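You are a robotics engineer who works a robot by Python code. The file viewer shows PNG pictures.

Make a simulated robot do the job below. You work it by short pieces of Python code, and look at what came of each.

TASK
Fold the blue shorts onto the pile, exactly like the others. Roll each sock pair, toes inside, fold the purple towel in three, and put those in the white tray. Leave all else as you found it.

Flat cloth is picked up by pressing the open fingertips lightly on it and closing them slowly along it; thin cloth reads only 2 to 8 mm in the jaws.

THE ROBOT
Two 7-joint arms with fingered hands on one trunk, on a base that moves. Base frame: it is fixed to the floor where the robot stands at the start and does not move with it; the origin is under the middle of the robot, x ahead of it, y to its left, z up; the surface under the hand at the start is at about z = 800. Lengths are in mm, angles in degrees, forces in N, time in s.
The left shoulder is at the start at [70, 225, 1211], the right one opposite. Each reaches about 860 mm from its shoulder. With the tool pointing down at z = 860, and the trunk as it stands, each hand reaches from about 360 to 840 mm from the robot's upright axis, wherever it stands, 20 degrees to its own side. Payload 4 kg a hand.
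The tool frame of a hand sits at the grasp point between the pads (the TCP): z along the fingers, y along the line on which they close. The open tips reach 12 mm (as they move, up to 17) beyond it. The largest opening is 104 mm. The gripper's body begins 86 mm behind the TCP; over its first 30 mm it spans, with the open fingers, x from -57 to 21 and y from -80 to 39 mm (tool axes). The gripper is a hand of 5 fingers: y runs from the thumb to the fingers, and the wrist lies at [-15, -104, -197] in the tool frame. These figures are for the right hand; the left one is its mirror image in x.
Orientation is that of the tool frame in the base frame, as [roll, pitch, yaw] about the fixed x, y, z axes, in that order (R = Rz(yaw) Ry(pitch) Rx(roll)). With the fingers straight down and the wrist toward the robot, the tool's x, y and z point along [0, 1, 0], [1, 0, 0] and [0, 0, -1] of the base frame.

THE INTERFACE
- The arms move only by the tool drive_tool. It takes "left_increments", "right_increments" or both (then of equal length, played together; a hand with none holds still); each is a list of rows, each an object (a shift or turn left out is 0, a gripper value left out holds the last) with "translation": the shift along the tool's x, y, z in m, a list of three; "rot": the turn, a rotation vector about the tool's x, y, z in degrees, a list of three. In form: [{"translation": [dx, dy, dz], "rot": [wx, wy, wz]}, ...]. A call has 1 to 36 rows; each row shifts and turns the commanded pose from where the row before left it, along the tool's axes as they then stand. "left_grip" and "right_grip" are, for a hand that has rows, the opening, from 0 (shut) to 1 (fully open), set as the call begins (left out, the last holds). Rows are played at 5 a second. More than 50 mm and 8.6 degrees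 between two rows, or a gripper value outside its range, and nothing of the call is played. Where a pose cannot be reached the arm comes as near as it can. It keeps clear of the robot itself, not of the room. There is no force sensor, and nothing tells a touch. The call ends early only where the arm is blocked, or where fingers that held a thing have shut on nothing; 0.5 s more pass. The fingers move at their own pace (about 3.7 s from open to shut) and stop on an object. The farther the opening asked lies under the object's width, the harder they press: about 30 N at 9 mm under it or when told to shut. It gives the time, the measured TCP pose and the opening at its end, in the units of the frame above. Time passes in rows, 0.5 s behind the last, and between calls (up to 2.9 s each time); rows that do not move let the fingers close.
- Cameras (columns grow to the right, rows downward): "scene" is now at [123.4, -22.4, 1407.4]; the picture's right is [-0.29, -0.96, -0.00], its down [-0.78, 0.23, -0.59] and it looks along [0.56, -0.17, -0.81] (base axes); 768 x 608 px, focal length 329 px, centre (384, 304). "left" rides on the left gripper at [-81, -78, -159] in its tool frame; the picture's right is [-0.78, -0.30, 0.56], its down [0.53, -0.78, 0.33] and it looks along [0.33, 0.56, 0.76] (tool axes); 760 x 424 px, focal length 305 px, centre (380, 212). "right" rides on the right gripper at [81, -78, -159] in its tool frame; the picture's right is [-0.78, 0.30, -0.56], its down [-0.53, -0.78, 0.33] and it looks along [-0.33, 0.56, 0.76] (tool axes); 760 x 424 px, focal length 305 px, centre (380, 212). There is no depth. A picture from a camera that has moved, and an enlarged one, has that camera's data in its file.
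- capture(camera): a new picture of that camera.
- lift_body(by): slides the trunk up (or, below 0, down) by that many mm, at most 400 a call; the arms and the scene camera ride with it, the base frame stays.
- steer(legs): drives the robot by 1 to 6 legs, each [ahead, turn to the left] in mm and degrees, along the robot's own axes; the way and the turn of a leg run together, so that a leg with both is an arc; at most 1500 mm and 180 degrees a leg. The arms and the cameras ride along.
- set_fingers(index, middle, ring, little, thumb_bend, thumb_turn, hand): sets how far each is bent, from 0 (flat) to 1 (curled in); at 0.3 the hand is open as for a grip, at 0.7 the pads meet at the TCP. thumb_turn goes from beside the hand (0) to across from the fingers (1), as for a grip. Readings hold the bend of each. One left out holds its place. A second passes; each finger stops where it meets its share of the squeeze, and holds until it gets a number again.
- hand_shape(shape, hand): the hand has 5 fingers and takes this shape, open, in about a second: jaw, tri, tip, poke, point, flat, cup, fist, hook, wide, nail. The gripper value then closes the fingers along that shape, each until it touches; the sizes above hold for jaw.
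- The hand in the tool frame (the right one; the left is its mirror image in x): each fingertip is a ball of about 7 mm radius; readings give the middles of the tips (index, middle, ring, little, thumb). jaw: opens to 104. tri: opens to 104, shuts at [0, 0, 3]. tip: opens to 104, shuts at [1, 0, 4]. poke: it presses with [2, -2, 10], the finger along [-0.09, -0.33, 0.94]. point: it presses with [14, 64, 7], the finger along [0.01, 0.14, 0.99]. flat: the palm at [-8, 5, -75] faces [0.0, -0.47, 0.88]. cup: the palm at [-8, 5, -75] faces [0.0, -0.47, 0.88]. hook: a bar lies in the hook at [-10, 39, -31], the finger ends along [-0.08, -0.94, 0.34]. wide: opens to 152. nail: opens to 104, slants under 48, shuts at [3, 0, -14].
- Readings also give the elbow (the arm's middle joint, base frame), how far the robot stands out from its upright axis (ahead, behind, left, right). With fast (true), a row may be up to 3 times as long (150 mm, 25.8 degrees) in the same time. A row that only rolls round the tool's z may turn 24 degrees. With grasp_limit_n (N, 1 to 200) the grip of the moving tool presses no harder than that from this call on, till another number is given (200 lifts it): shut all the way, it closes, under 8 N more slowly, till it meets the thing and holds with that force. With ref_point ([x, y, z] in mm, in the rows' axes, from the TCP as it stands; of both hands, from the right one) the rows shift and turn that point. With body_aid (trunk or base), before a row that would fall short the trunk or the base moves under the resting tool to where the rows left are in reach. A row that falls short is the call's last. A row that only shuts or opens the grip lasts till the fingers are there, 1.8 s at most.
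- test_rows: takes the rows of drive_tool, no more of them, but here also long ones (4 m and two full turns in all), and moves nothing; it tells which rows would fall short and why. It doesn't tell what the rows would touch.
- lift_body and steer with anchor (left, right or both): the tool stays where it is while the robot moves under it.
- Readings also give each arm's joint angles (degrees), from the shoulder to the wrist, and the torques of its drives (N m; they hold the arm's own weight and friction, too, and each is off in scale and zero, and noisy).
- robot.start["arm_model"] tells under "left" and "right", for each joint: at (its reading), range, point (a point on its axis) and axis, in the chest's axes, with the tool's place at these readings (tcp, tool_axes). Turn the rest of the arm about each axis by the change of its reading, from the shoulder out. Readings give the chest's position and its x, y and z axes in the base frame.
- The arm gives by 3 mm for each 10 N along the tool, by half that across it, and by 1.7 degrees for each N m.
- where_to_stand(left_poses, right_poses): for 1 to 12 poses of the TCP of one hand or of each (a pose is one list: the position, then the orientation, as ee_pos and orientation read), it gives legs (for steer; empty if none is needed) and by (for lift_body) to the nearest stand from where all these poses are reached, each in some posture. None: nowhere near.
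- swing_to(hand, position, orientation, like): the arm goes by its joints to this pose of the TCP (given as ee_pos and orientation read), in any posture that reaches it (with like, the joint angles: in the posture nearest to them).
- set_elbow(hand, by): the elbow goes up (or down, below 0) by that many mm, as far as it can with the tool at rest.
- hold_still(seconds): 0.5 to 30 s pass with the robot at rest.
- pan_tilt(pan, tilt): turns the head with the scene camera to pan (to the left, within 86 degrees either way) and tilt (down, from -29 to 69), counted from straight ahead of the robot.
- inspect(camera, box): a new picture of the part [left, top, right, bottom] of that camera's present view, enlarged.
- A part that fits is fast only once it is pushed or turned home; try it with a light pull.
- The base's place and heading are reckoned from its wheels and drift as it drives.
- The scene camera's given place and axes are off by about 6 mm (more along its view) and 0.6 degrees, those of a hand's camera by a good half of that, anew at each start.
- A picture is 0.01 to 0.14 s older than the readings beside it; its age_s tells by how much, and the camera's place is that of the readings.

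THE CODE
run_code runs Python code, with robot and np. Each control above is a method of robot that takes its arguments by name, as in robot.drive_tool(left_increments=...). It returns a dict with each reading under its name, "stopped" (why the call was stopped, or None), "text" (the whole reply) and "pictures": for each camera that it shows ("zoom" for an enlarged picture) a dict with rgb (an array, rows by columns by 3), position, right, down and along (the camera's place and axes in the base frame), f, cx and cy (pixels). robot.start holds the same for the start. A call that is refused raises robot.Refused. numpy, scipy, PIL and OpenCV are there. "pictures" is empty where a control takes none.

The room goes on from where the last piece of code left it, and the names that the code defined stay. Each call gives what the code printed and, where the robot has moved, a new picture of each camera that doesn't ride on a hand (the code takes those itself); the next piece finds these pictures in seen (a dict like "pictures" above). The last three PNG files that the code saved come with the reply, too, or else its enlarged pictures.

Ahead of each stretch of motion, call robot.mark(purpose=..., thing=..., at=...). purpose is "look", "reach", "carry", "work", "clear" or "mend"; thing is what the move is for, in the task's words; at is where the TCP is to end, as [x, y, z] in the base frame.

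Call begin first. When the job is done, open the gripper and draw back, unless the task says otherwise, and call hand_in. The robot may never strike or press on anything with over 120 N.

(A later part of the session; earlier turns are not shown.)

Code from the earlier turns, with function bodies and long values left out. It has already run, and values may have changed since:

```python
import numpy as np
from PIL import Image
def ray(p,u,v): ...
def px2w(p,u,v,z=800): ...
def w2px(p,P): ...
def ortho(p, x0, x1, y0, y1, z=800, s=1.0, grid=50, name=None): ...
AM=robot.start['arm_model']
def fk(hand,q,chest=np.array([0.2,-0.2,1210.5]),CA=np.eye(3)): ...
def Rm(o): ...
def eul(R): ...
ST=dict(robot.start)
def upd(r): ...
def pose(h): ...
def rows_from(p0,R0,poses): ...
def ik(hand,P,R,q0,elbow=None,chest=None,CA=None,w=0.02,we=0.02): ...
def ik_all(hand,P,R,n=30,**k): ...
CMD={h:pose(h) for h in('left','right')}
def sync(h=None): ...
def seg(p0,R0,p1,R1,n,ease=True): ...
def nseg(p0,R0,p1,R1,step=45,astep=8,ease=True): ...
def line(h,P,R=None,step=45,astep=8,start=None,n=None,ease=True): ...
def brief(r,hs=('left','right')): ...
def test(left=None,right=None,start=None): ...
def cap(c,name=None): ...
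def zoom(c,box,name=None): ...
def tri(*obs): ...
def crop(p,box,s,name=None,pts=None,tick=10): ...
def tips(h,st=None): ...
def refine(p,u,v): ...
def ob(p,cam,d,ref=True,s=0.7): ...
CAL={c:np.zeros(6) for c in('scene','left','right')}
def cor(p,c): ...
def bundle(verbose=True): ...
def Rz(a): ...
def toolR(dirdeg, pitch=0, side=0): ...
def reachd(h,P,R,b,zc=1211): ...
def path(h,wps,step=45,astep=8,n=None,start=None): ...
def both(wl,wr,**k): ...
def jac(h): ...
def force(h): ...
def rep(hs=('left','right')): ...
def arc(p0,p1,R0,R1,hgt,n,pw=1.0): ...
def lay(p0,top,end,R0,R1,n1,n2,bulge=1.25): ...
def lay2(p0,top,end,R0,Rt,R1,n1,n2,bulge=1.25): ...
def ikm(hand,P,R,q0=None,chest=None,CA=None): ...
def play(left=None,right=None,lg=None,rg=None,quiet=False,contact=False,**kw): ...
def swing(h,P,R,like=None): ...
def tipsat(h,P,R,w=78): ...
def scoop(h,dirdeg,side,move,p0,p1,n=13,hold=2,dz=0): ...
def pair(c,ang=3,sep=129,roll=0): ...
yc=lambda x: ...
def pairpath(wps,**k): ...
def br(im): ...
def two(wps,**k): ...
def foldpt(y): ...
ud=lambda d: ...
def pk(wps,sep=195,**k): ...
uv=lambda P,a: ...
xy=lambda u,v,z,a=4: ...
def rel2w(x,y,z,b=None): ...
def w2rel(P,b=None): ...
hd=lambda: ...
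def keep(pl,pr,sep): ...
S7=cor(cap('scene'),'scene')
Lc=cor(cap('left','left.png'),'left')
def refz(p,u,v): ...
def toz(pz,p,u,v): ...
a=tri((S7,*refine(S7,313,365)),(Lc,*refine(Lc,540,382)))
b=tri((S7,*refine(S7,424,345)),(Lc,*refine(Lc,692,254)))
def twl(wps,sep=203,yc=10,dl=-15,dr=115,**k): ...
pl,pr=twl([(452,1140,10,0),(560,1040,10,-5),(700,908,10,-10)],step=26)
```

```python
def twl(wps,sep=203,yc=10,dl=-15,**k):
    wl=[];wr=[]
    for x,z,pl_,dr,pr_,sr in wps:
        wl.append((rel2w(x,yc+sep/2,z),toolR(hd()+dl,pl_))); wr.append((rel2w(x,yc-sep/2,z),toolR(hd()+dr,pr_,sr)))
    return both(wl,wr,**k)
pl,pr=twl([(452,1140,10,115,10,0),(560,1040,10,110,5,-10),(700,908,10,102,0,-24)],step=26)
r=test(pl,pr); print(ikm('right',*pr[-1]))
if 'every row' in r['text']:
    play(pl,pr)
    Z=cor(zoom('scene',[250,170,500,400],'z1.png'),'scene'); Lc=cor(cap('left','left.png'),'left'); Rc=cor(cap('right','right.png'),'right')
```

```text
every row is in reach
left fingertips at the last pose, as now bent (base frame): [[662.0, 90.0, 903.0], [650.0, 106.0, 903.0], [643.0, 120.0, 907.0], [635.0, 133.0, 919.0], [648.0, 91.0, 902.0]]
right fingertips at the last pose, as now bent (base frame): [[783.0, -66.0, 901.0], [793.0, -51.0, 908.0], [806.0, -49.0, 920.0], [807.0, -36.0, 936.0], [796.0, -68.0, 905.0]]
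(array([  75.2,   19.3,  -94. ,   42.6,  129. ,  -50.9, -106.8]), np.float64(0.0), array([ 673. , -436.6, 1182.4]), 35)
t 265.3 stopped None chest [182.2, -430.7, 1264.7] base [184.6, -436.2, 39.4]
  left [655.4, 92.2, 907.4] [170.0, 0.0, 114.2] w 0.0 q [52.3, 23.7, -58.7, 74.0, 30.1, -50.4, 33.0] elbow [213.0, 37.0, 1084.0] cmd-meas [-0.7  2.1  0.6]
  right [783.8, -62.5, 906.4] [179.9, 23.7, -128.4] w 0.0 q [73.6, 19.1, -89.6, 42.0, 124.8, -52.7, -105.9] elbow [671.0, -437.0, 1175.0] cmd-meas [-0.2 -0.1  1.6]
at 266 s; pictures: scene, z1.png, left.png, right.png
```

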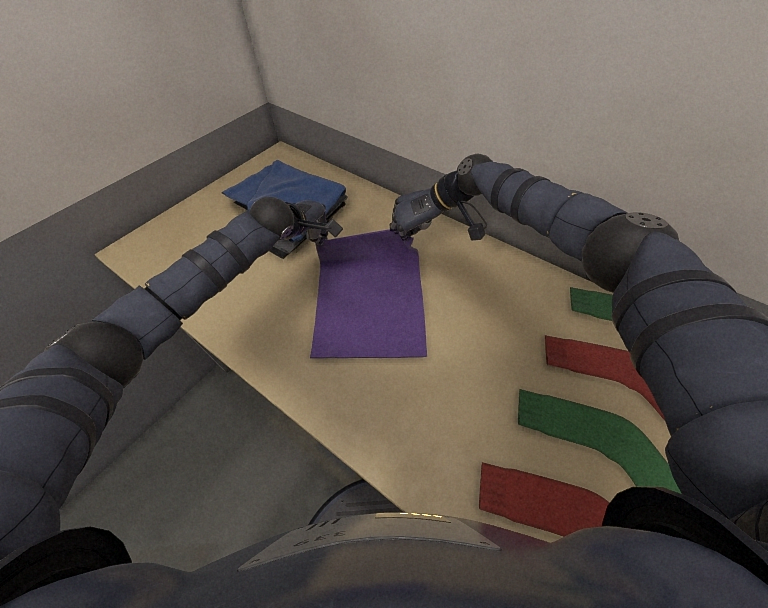

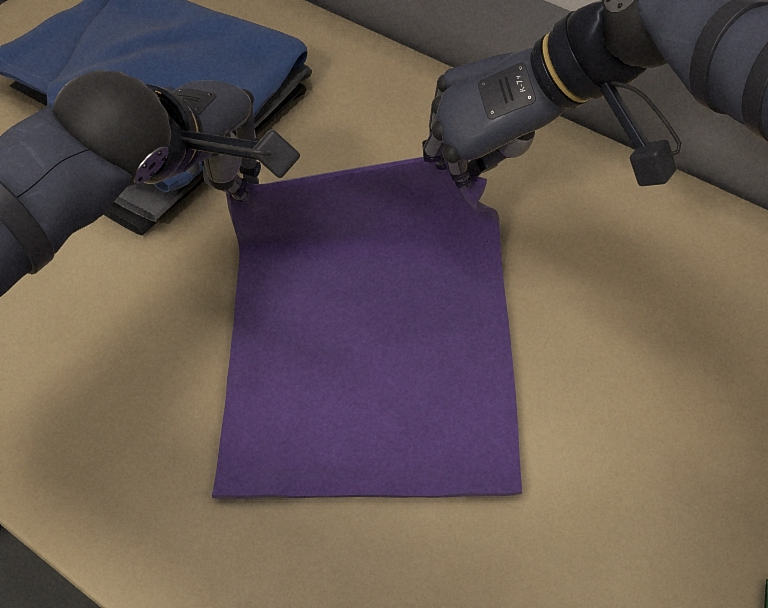

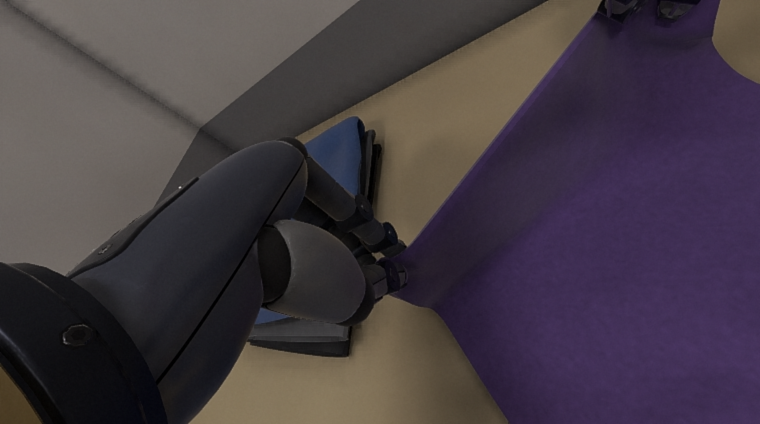

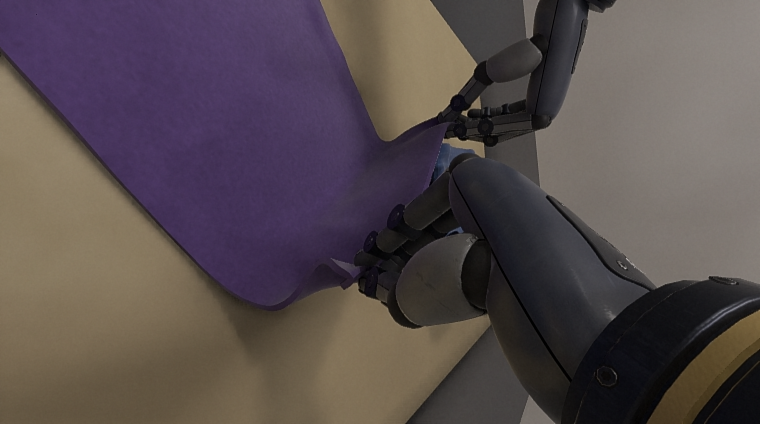

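```python
nl,nr=w2rel(px2w(Z,212,495,804)),w2rel(px2w(Z,522,492,804)); print(nl,nr,np.linalg.norm(nl-nr))
b=tri((Rc,380,141),(Lc,435,307)); print(w2rel(b[0]),b[1])
t=tri((Rc,447,122),(Z,228,190)); print(w2rel(t[0]),t[1])
print(w2rel(pose('left')[0]),w2rel(pose('right')[0]))
def orel(p,x0,x1,y0,y1,z,s,name,grid=20):
    b=ST['robot x, y, heading']; q=dict(p); R=Rz(-b[2])
    q['position']=R@(p['position']-np.array([b[0],b[1],0]))
    for k in('right','down','along'): q[k]=R@p[k]
    return ortho(q,x0,x1,y0,y1,z=z,s=s,grid=grid,name=name)
orel(Z,380,820,-200,220,804,2,'o.png');
```

```text
[444.3 140.7 804. ] [ 431. -117.  804.] 258.0509290299397
[706.3 125.7 810. ] 4.2
[700.7 124.9 899.8] 0.4
[699.2 109.5 907.4] [700.2 -91.6 906.4]
at 266 s; pictures: o.png
```

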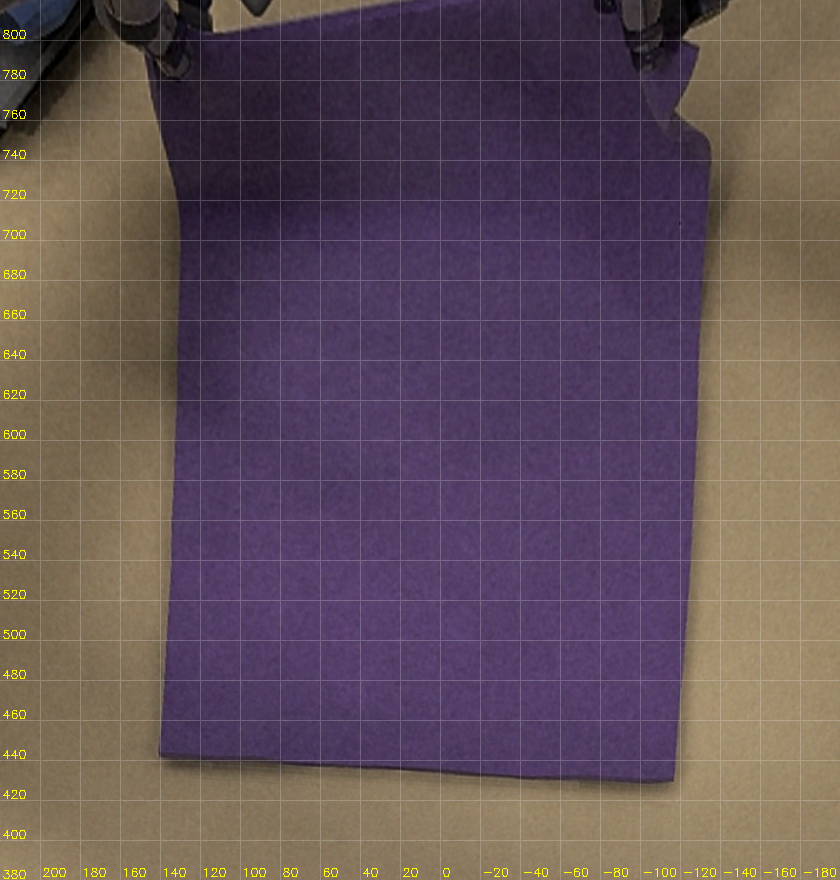

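```python
robot.mark(purpose='carry',thing='purple towel',at=rel2w(587,115,826).tolist())
def twl(wps,sep=202,dl=-15,**k):
    wl=[];wr=[]
    for x,yc,dx,z,pl_,dr,pr_,sr in wps:
        wl.append((rel2w(x+dx,yc+sep/2,z),toolR(hd()+dl,pl_))); wr.append((rel2w(x-dx,yc-sep/2,z),toolR(hd()+dr,pr_,sr)))
    return both(wl,wr,**k)
pl,pr=twl([(650,11,3,902,20,105,0,-26),(604,13,5,868,30,110,0,-30),(583,14,5,828,36,112,0,-32)],step=16)
r=test(pl,pr)
if 'every row' in r['text']:
    play(pl,pr)
    Z=cor(zoom('scene',[250,200,500,400],'z1.png'),'scene'); Lc=cor(cap('left'),'left'); Rc=cor(cap('right','right.png'),'right')
    orel(Z,380,760,-200,220,810,2,'o.png');
```

```text
every row is in reach
left fingertips at the last pose, as now bent (base frame): [[574.0, 23.0, 826.0], [562.0, 38.0, 824.0], [553.0, 52.0, 827.0], [542.0, 63.0, 837.0], [561.0, 23.0, 820.0]]
right fingertips at the last pose, as now bent (base frame): [[686.0, -139.0, 820.0], [692.0, -123.0, 830.0], [704.0, -121.0, 843.0], [702.0, -110.0, 860.0], [698.0, -139.0, 826.0]]
t 268.7 stopped None chest [181.9, -430.9, 1264.4] base [184.6, -436.2, 39.4]
  left [565.7, 25.9, 828.1] [144.2, 0.0, 114.2] w 0.0 q [12.8, 26.7, -42.5, 92.4, -32.8, -25.9, 65.9] elbow [70.0, -56.0, 974.0] cmd-meas [ 0.3 -0.  -0.1]
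  right [688.0, -137.3, 827.1] [-179.7, 31.8, -118.3] w 0.0 q [62.7, 36.1, -93.6, 75.4, 119.6, -33.2, -112.3] elbow [682.0, -543.0, 1136.0] cmd-meas [-1.5  0.7  0.9]
at 269 s; pictures: scene, z1.png, right.png, o.png
```

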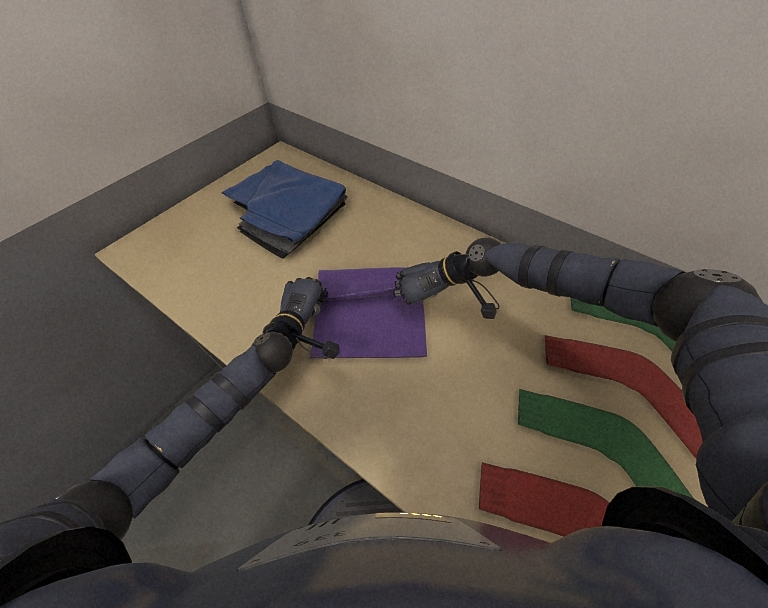

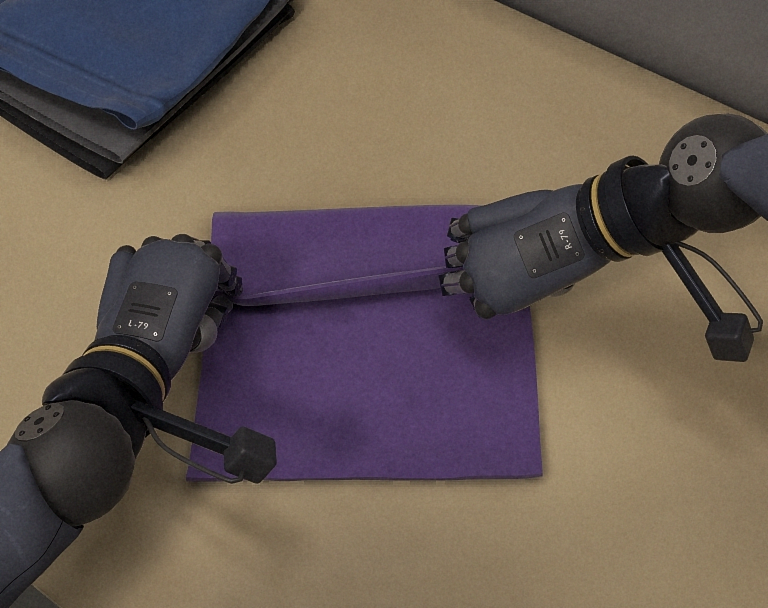

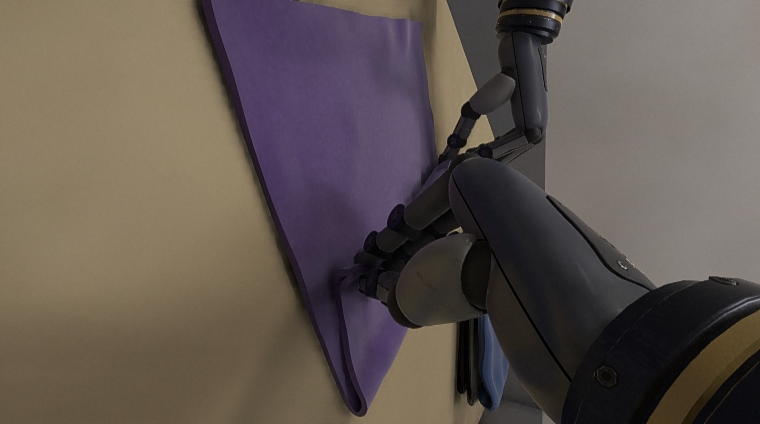

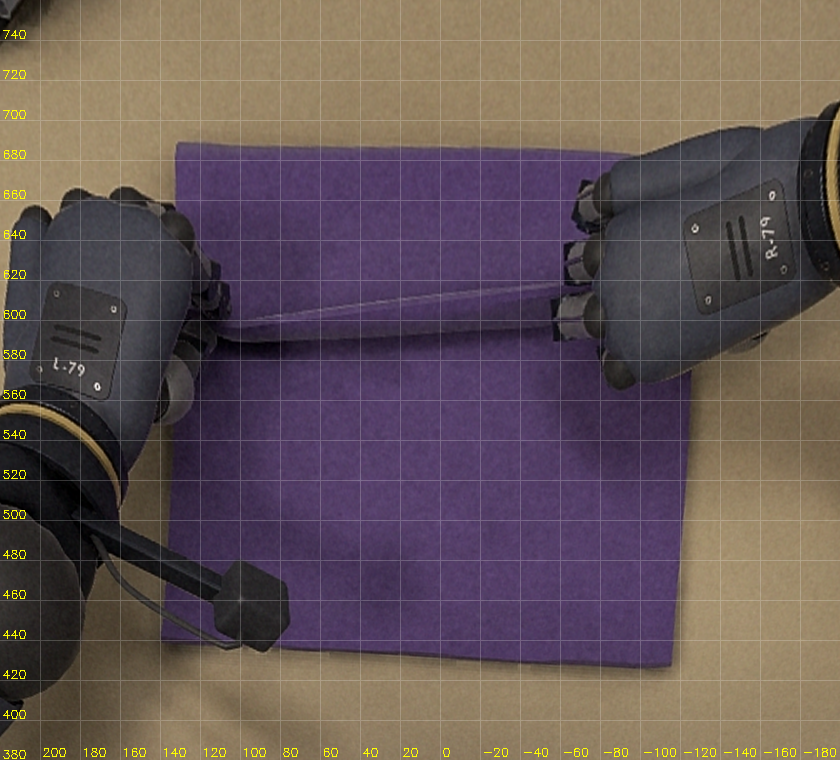

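```python
pl,pr=twl([(576,14,10,825,38,108,0,-36)],step=8)
play(pl,pr,quiet=True)
robot.mark(purpose='clear',thing='purple towel',at=rel2w(540,130,900).tolist())
pl=[CMD['left']]*3; pr=[CMD['right']]*3
a,b=both([(rel2w(555,120,828),toolR(hd()-15,30)),(rel2w(530,130,900),toolR(hd()-20,15))],[(rel2w(545,-100,832),toolR(hd()+105,0,-30)),(rel2w(520,-130,905),toolR(hd()+85,0,-12))],step=22)
r=test(pl+a,pr+b)
if 'every row' in r['text']:
    play(pl+a,pr+b,lg=0.5,rg=0.5)
    Z=cor(zoom('scene',[250,200,500,400],'z1.png'),'scene'); Lc=cor(cap('left','left.png'),'left'); Rc=cor(cap('right','right.png'),'right')
```

```text
every row is in reach
left fingertips at the last pose, as now bent (base frame): [[519.0, -4.0, 896.0], [509.0, 13.0, 896.0], [501.0, 27.0, 899.0], [494.0, 41.0, 911.0], [504.0, -2.0, 894.0]]
right fingertips at the last pose, as now bent (base frame): [[666.0, -208.0, 899.0], [681.0, -197.0, 902.0], [696.0, -197.0, 912.0], [703.0, -184.0, 925.0], [678.0, -213.0, 903.0]]
t 272.9 stopped None chest [181.7, -430.9, 1266.5] base [184.5, -436.2, 39.4]
  left [509.8, 1.4, 899.1] [165.4, -0.4, 109.4] w 52.2 q [29.5, 43.3, -54.8, 114.4, 13.7, -54.2, 46.1] elbow [61.0, 38.0, 1054.0] cmd-meas [ 1.8 -0.7  0.9]
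  right [671.3, -207.6, 904.1] [-179.8, 12.0, -145.8] w 51.8 q [90.1, 45.0, -120.4, 98.8, 106.9, -24.1, -51.1] elbow [708.0, -577.0, 1257.0] cmd-meas [-2.4  1.   0.9]
at 273 s; pictures: scene, z1.png, left.png, right.png
```

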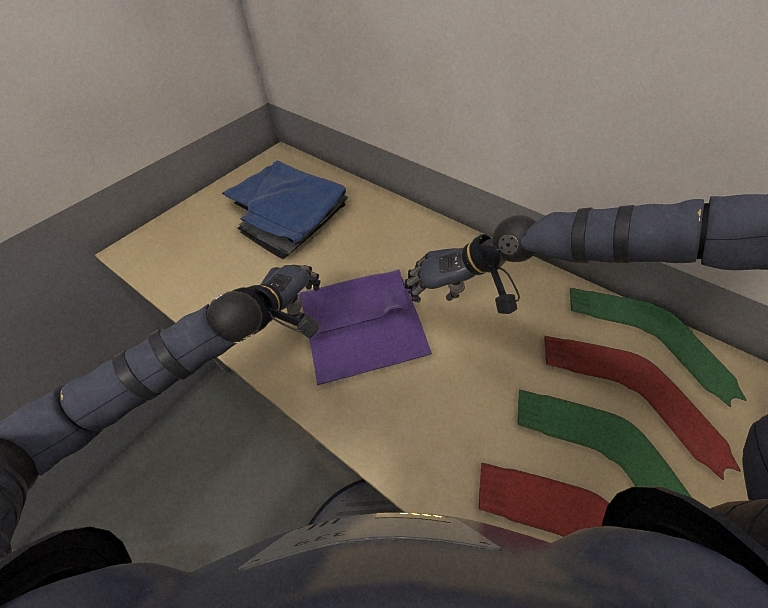

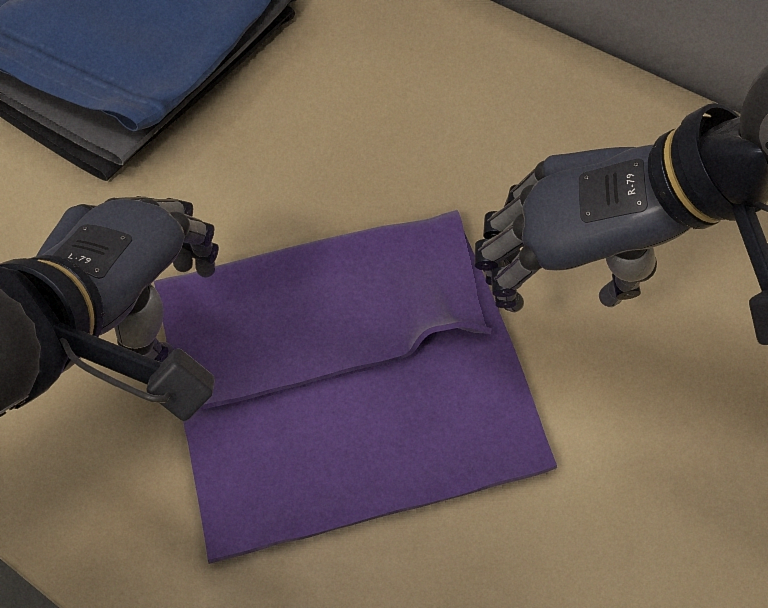

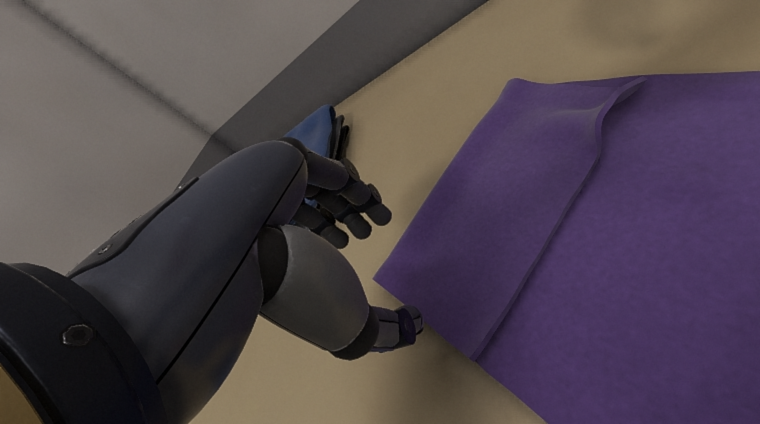

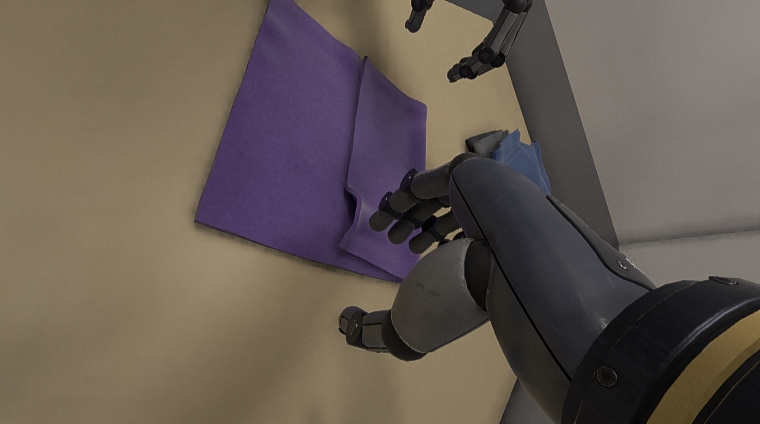

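```python
p=cap('scene','s.png')
rep()
```

```text
left z [509.8, 1.4, 899.1] d [-1.8  0.7 -0.9] F [ 9.2 -0.6  1. ] w 52.2 tips [[-5.9, 33.3, 4.0], [10.5, 32.8, 3.6], [-0.1, -33.4, 3.5]]
right z [671.3, -207.6, 904.1] d [ 2.4 -1.  -0.9] F [-1.9 -2.7  2.9] w 51.8 tips [[5.8, 33.0, 4.2], [-11.8, 32.8, 3.7], [-0.2, -33.9, 2.7]]
at 273 s; pictures: s.png
```

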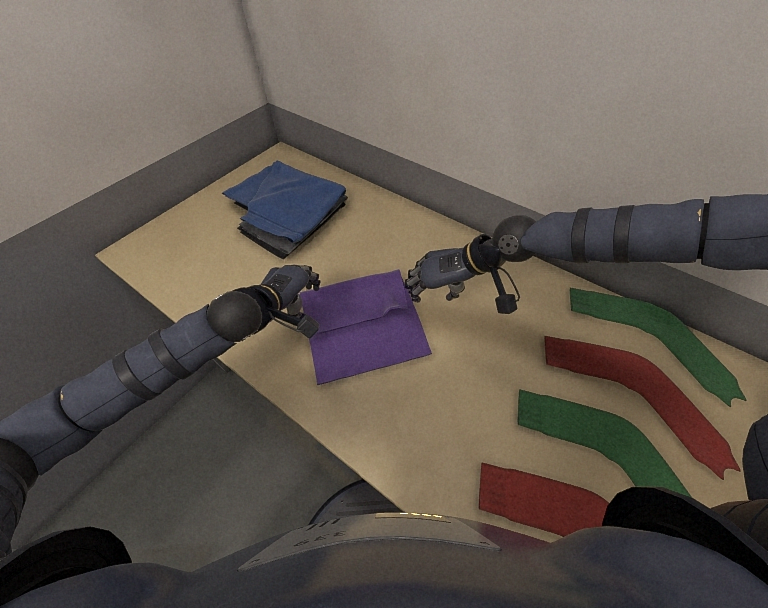

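```python
z=zoom('scene',[270,240,460,400],'z.png')
orel(z,330,730,-200,240,800,2.0,'o1.png')
ortho(p,300,1050,-900,200,800,1.0,50,'o2.png')
print(ST.keys())
print(ST['text'])
```

```text
dict_keys(['stopped', 'text', 'time_s', 'left_ee_pos', 'left_orientation', 'left_width', 'left_shape', 'left_bend', 'left_fingertips', 'left_joint angles', 'left_joint torques', 'left_elbow', 'right_ee_pos', 'right_orientation', 'right_width', 'right_shape', 'right_bend', 'right_fingertips', 'right_joint angles', 'right_joint torques', 'right_elbow', 'trunk travel left (down, up)', 'robot x, y, heading', 'stands out', 'chest position', 'chest axes', 'head pan, tilt', 'pictures', 'arm_model', "left joints allow a turn about the tool's z of", "right joints allow a turn about the tool's z of", 'left hand out of reach, approached as far as the arm can'])
time_s: 272.9
left_ee_pos: [509.8, 1.4, 899.1]
left_orientation: [165.4, -0.4, 109.4]
left_width: 52.2
left_shape: jaw
left_bend: [0.5, 0.5, 0.5, 0.5, 0.5, 1.0]
left_fingertips: [[-5.9, 33.3, 4.0], [10.5, 32.8, 3.6], [28.0, 34.0, 0.3], [42.7, 35.0, -12.1], [-0.1, -33.4, 3.5]]
left_joint angles: [29.5, 43.3, -54.8, 114.4, 13.7, -54.2, 46.1]
left_joint torques: [11.25, 2.64, 6.51, 3.49, -0.19, 0.58, 0.19]
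left_elbow: [61.0, 38.0, 1054.0]
right_ee_pos: [671.3, -207.6, 904.1]
right_orientation: [-179.8, 12.0, -145.8]
right_width: 51.8
right_shape: jaw
right_bend: [0.5, 0.5, 0.5, 0.5, 0.5, 1.0]
right_fingertips: [[5.8, 33.0, 4.2], [-11.8, 32.8, 3.7], [-27.8, 32.8, 0.3], [-43.1, 35.3, -11.7], [-0.2, -33.9, 2.7]]
right_joint angles: [90.1, 45.0, -120.4, 98.8, 106.9, -24.1, -51.1]
right_joint torques: [14.54, 0.23, 6.59, 0.29, 0.16, 0.56, 0.07]
right_elbow: [708.0, -577.0, 1257.0]
left joints allow a turn about the tool's z of: [230.0, -100.0]
right joints allow a turn about the tool's z of: [0.0, -160.0]
trunk travel left (down, up): [-760.0, 180.0]
robot x, y, heading: [184.5, -436.2, 39.4]
stands out: [590.0, 270.0, 520.0, 530.0]
chest position: [181.7, -430.9, 1266.5]
chest axes: [[0.7743, 0.6328, -0.0001], [-0.6328, 0.7743, 0.0], [0.0, 0.0001, 1.0]]
head pan, tilt: [-3.1, 56.1]
at 273 s; pictures: z.png, o1.png, o2.png
```

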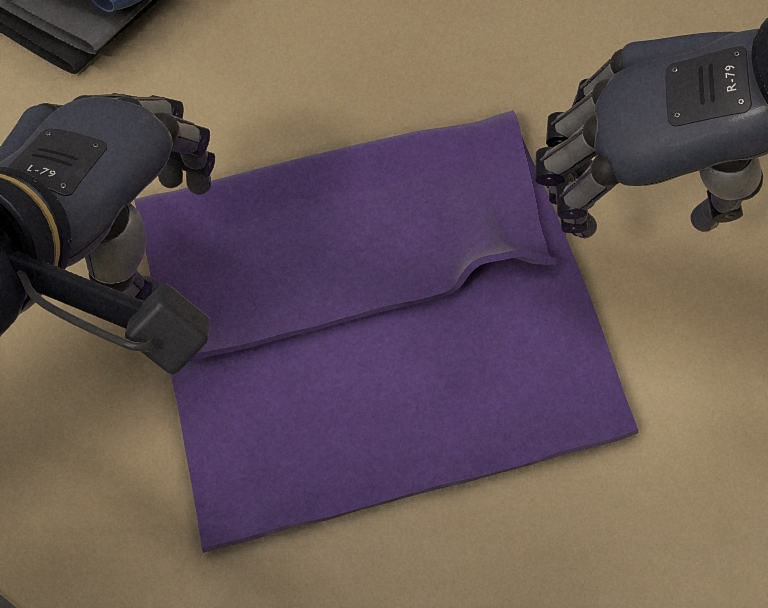

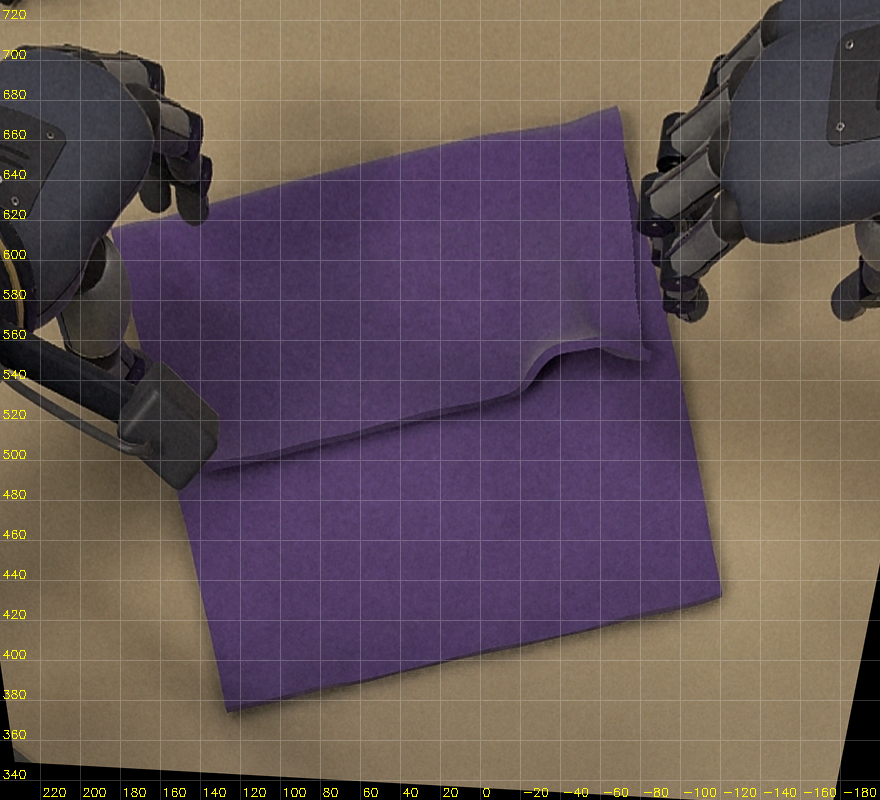

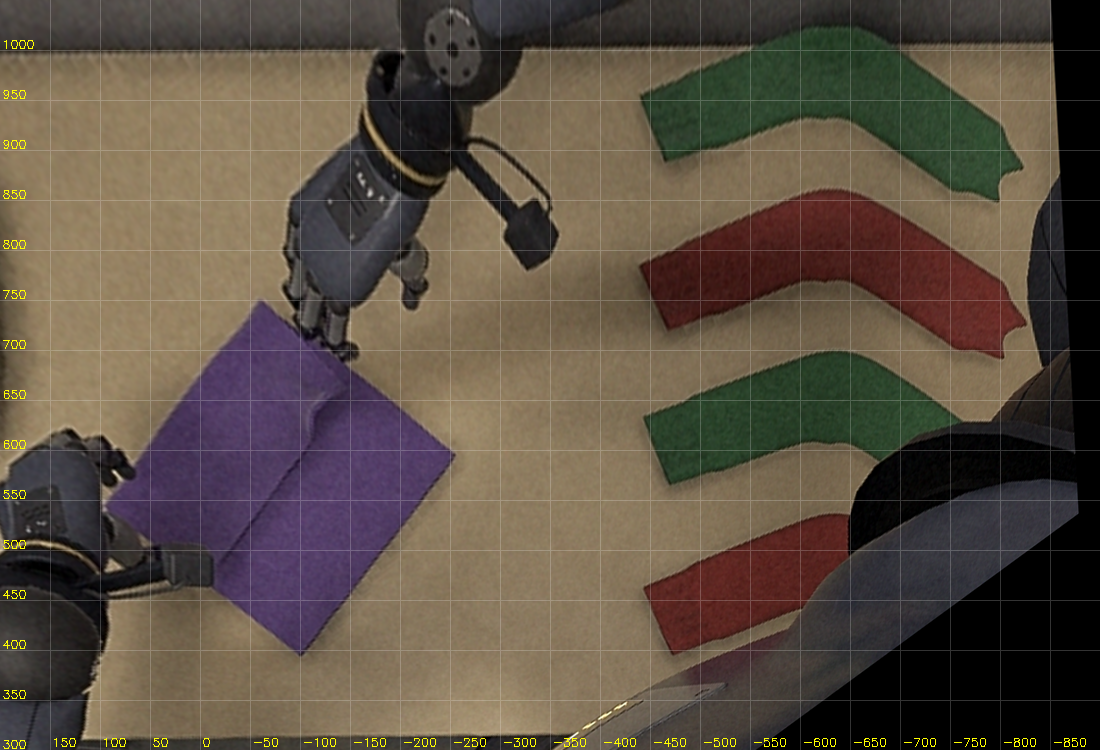

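```python
print(AM['left']['range'],AM['right']['range'])
print(CAL)
z1=zoom('scene',[540,270,768,490],'z1.png')
z2=zoom('scene',[660,360,768,490],'z2.png')
z3=zoom('scene',[460,370,640,550],'z3.png')
```

```text
[[-66.0, 170.0], [-23.0, 147.0], [-147.0, 147.0], [2.0, 144.0], [-164.0, 164.0], [-115.0, 115.0], [-172.0, 172.0]] [[-66.0, 170.0], [-23.0, 147.0], [-147.0, 147.0], [2.0, 144.0], [-164.0, 164.0], [-115.0, 115.0], [-172.0, 172.0]]
{'scene': array([ 1.8, -4.6, -7.4,  0.3,  0.4,  0.3]), 'left': array([-1.8,  2.9,  6.6, -0.3, -0.2, -0.2]), 'right': array([ 1.4,  1. ,  0.3, -0.1,  0.1, -0. ])}
at 273 s; pictures: z1.png, z2.png, z3.png
```

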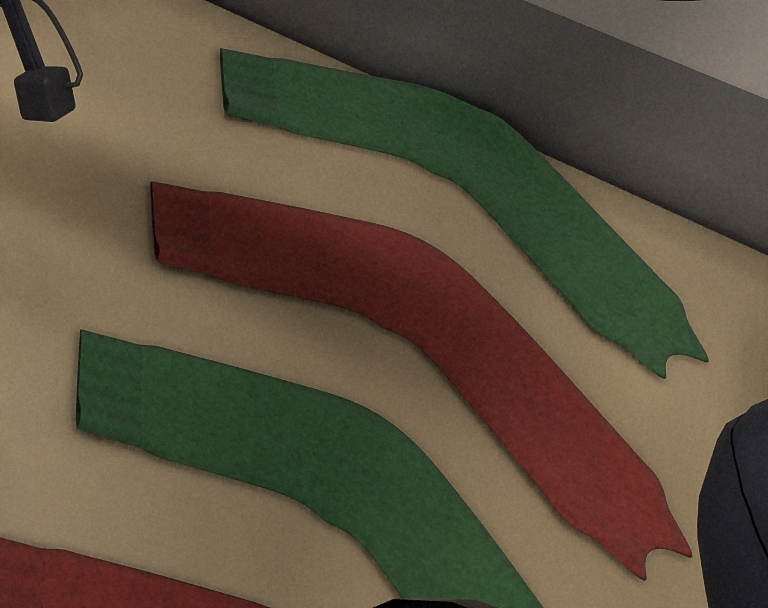

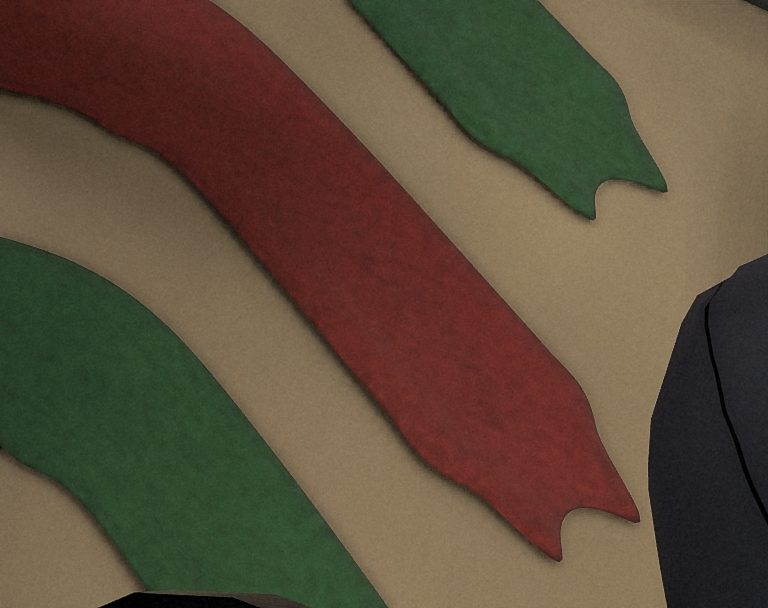

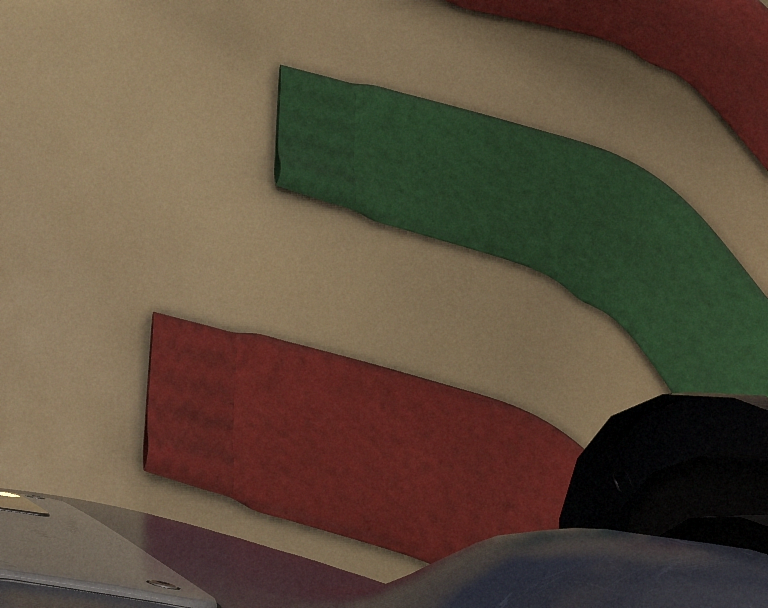

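```python
robot.mark(purpose='look',thing='socks and white tray',at=[float(x) for x in ST['right_ee_pos']])
r=upd(robot.pan_tilt(pan=-80,tilt=42))
p=cap('scene','s.png'); P_a=cor(p,'scene')
ortho(P_a,200,1100,-1250,-350,800,1.0,50,'o2.png')
```

```text
at 275 s; pictures: scene, s.png, o2.png
```

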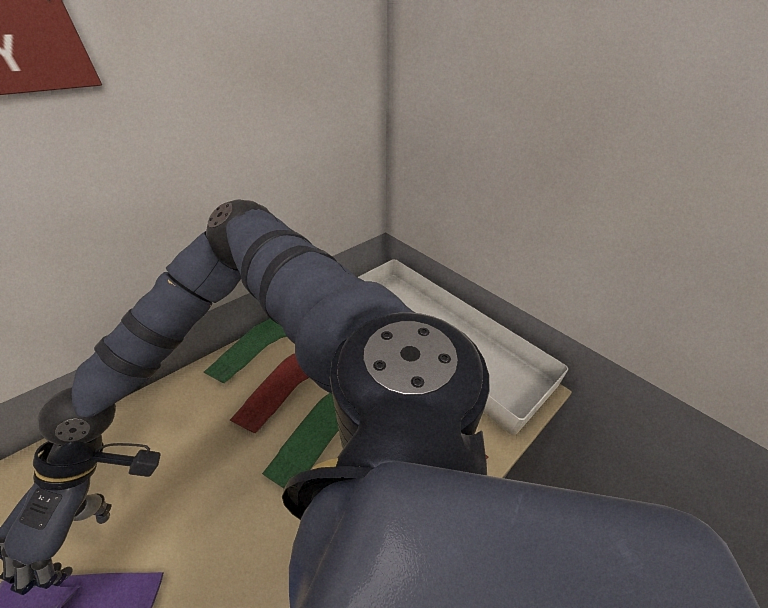

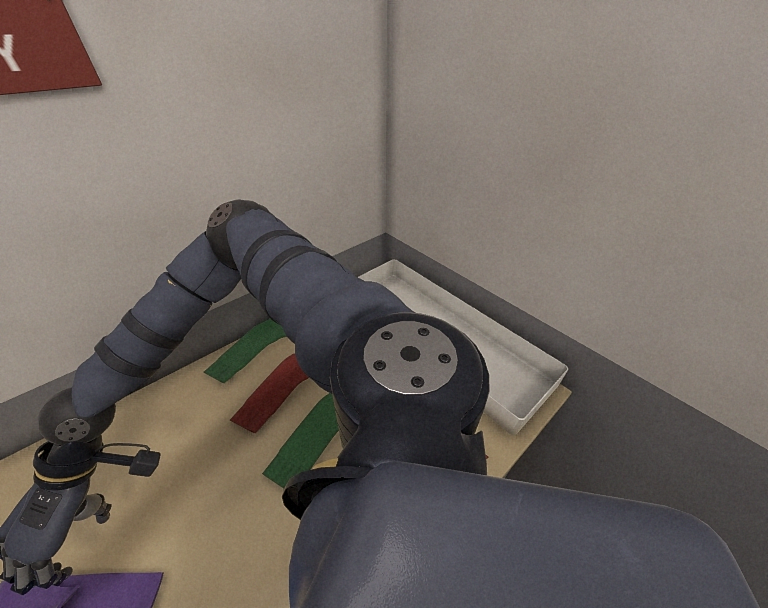

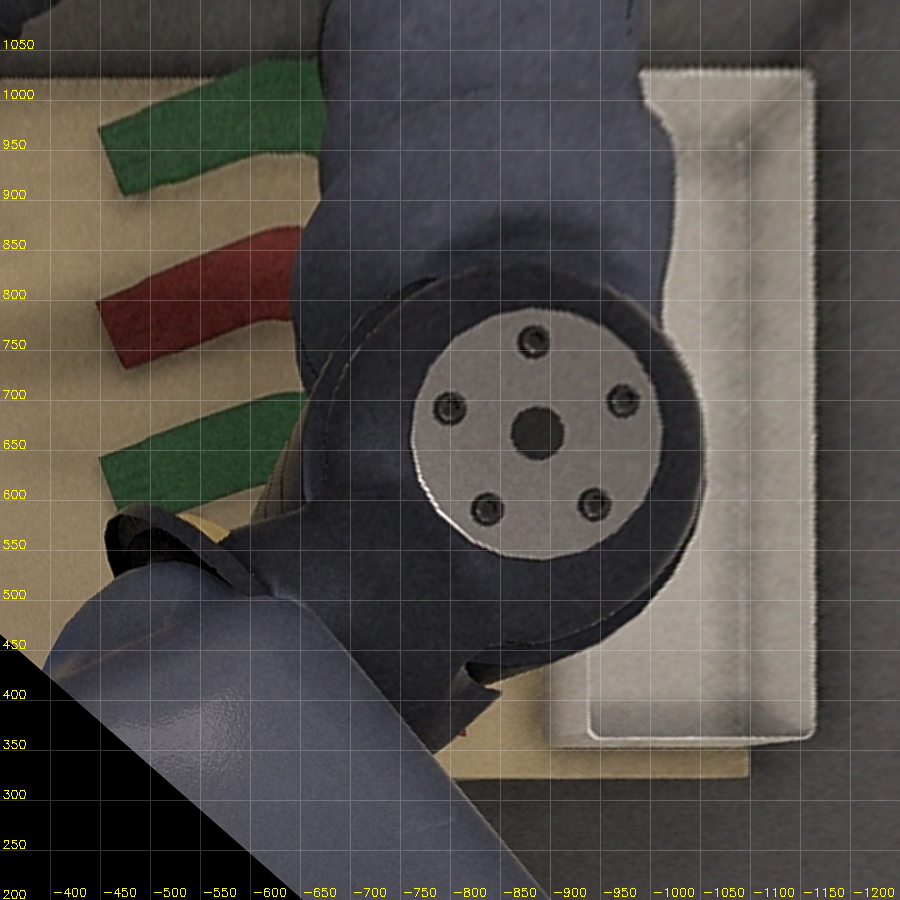

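```python
print(P_a['position'])
for uv_ in [(386,233),(768,450),(570,338),(0,402),(200,312)]:
    print(uv_,px2w(P_a,*uv_,0).round(),px2w(P_a,*uv_,800).round())
print('table corner',px2w(P_a,571,391,800))
za=zoom('scene',[470,340,600,450],'z1.png')
zb=zoom('scene',[330,210,450,310],'z2.png')
```

```text
[ 284.1 -456.5 1489.3]
(386, 233) [ 2245. -2204.     0.] [ 1192. -1265.   800.]
(768, 450) [ -363. -2215.     0.] [  -15. -1270.   800.]
(570, 338) [  556. -2207.     0.] [  410. -1267.   800.]
(0, 402) [2263.  407.    0.] [1200.  -57.  800.]
(200, 312) [2280. -590.    0.] [1208. -518.  800.]
table corner [  326.1 -1099.    800. ]
at 275 s; pictures: z1.png, z2.png
```

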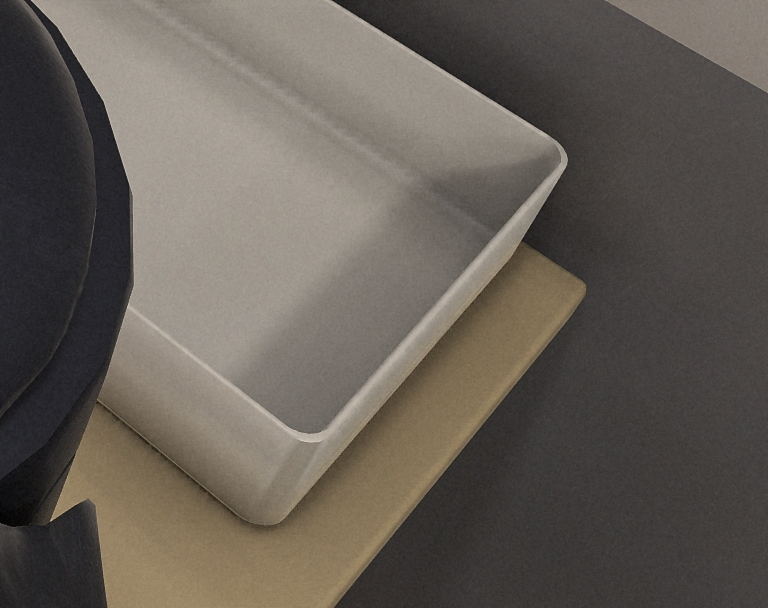

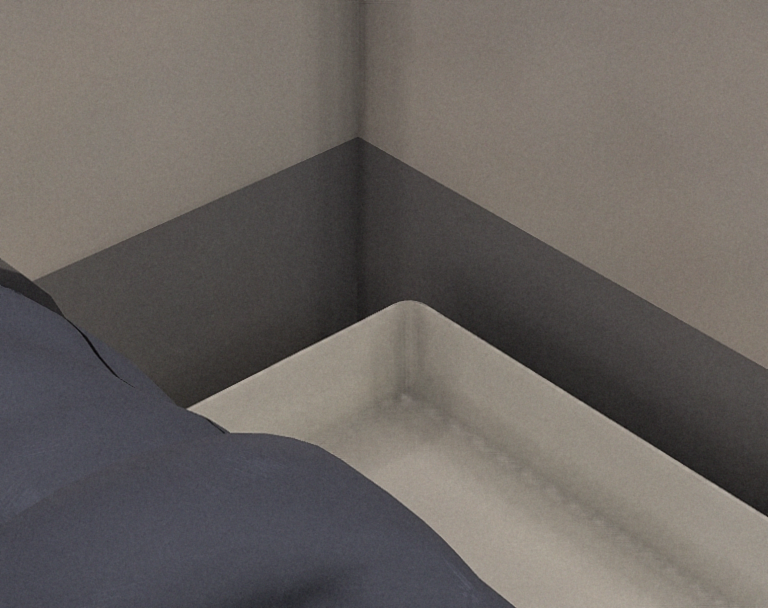

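```python
P0=cor(robot.start['pictures']['scene'],'scene')
im=Image.fromarray(br(P0['rgb'])).crop((468,60,768,400)).resize((900,1020),Image.BICUBIC); im.save('z1.png')
print(P0['position'])
Za=cor(za,'scene'); Zb=cor(zb,'scene')
for z in (900,943): 
    c=px2w(Zb,358,137,z); print(c, (w2px(P0,c)-[468,60])*3)
print('tray near-left bottom',px2w(Za,268,524,800), px2w(Za,100,403,800), px2w(Za,520,245,800))
for z in (855,860,865,870,875): print(z,px2w(Za,312,441,z).round(),px2w(Za,130,306,z).round(),px2w(Za,567,158,z).round(),px2w(Zb,408,300,z).round())
```

```text
[ 122.3  -24.  1416.1]
[ 1063.2 -1149.3   900. ] [431.5 138.6]
[ 1006.3 -1098.7   943. ] [451.  124.8]
tray near-left bottom [ 355.9 -897.4  800. ] [ 431.1 -890.9  800. ] [  353.8 -1096.5   800. ]
855 [ 357. -903.  855.] [ 437. -901.  855.] [  356. -1103.   855.] [  968. -1103.   855.]
860 [ 357. -900.  860.] [ 436. -897.  860.] [  356. -1098.   860.] [  962. -1098.   860.]
865 [ 356. -896.  865.] [ 435. -894.  865.] [  355. -1093.   865.] [  957. -1093.   865.]
870 [ 356. -893.  870.] [ 433. -890.  870.] [  355. -1088.   870.] [  952. -1087.   870.]
875 [ 355. -889.  875.] [ 432. -887.  875.] [  354. -1083.   875.] [  946. -1082.   875.]
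at 275 s; pictures: z1.png
```

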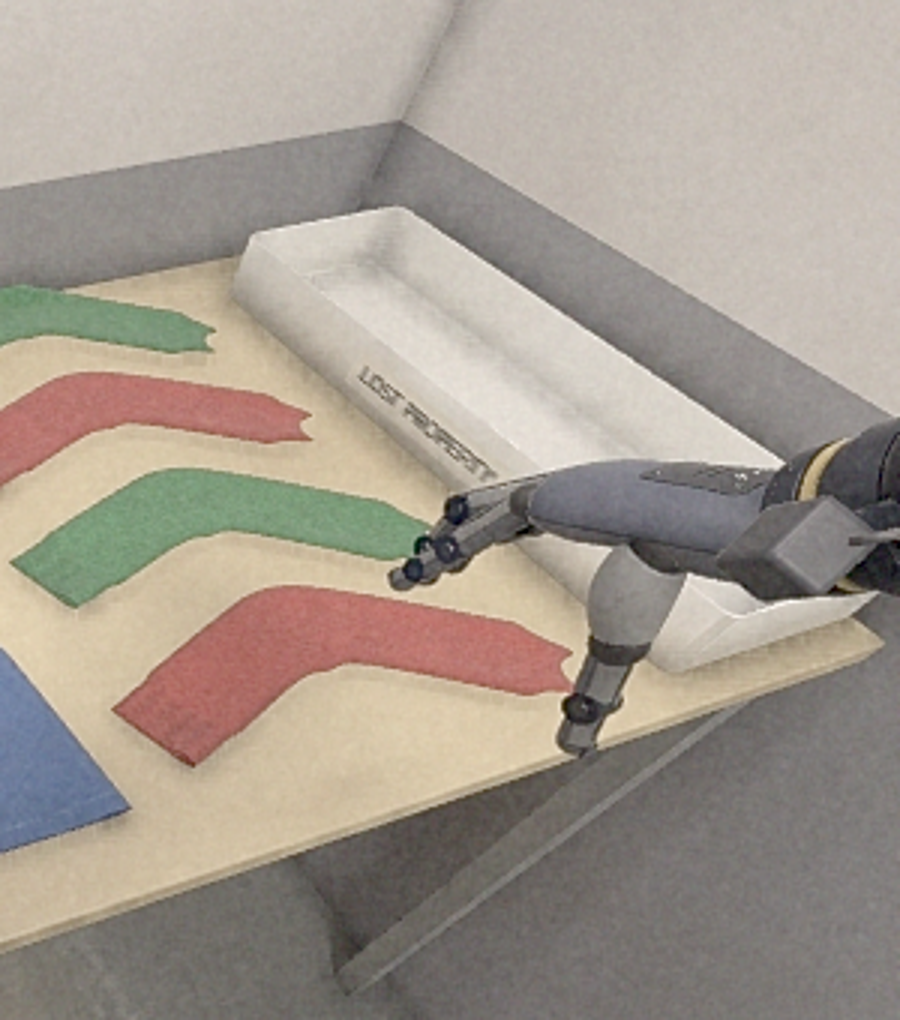

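```python
f=lambda u,v:(468+u/3,60+v/3)
print('tray far right',px2w(P0,*f(403,208),862),px2w(Zb,408,300,862))
print('table corner',px2w(P0,*f(882,645),800),px2w(Za,586,289,800))
print('tray bottom near-left',px2w(P0,*f(675,671),800),px2w(Za,268,524,800))
print('wall corner',tri((P0,*f(401,122)),(Zb,358,137)))
print('tray corner',tri((P0,*f(403,208)),(Zb,408,300)))
for z in (750,800,850,900,950): print(z,px2w(P0,*f(401,122),z).round(),px2w(Zb,358,137,z).round())
print('floor line',px2w(P0,*f(345,985),0),px2w(P0,*f(420,1010),0))
```

```text
tray far right [  995.5 -1080.1   862. ] [  960.3 -1095.6   862. ]
table corner [  359.5 -1085.2   800. ] [  323.6 -1096.5   800. ]
tray bottom near-left [ 388.2 -897.3  800. ] [ 355.9 -897.4  800. ]
wall corner (array([ 1112.5, -1172. ,   882.4]), np.float64(18.8))
tray corner (array([ 1007. , -1118.7,   838.8]), np.float64(17.5))
750 [ 1397. -1470.   750.] [ 1261. -1326.   750.]
800 [ 1301. -1362.   800.] [ 1195. -1267.   800.]
850 [ 1206. -1253.   850.] [ 1129. -1208.   850.]
900 [ 1110. -1145.   900.] [ 1063. -1149.   900.]
950 [ 1014. -1036.   950.] [  997. -1091.   950.]
floor line [  396.7 -1050.7     0. ] [  331.2 -1132.1     0. ]
at 275 s; pictures: none, as the robot has not moved
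```

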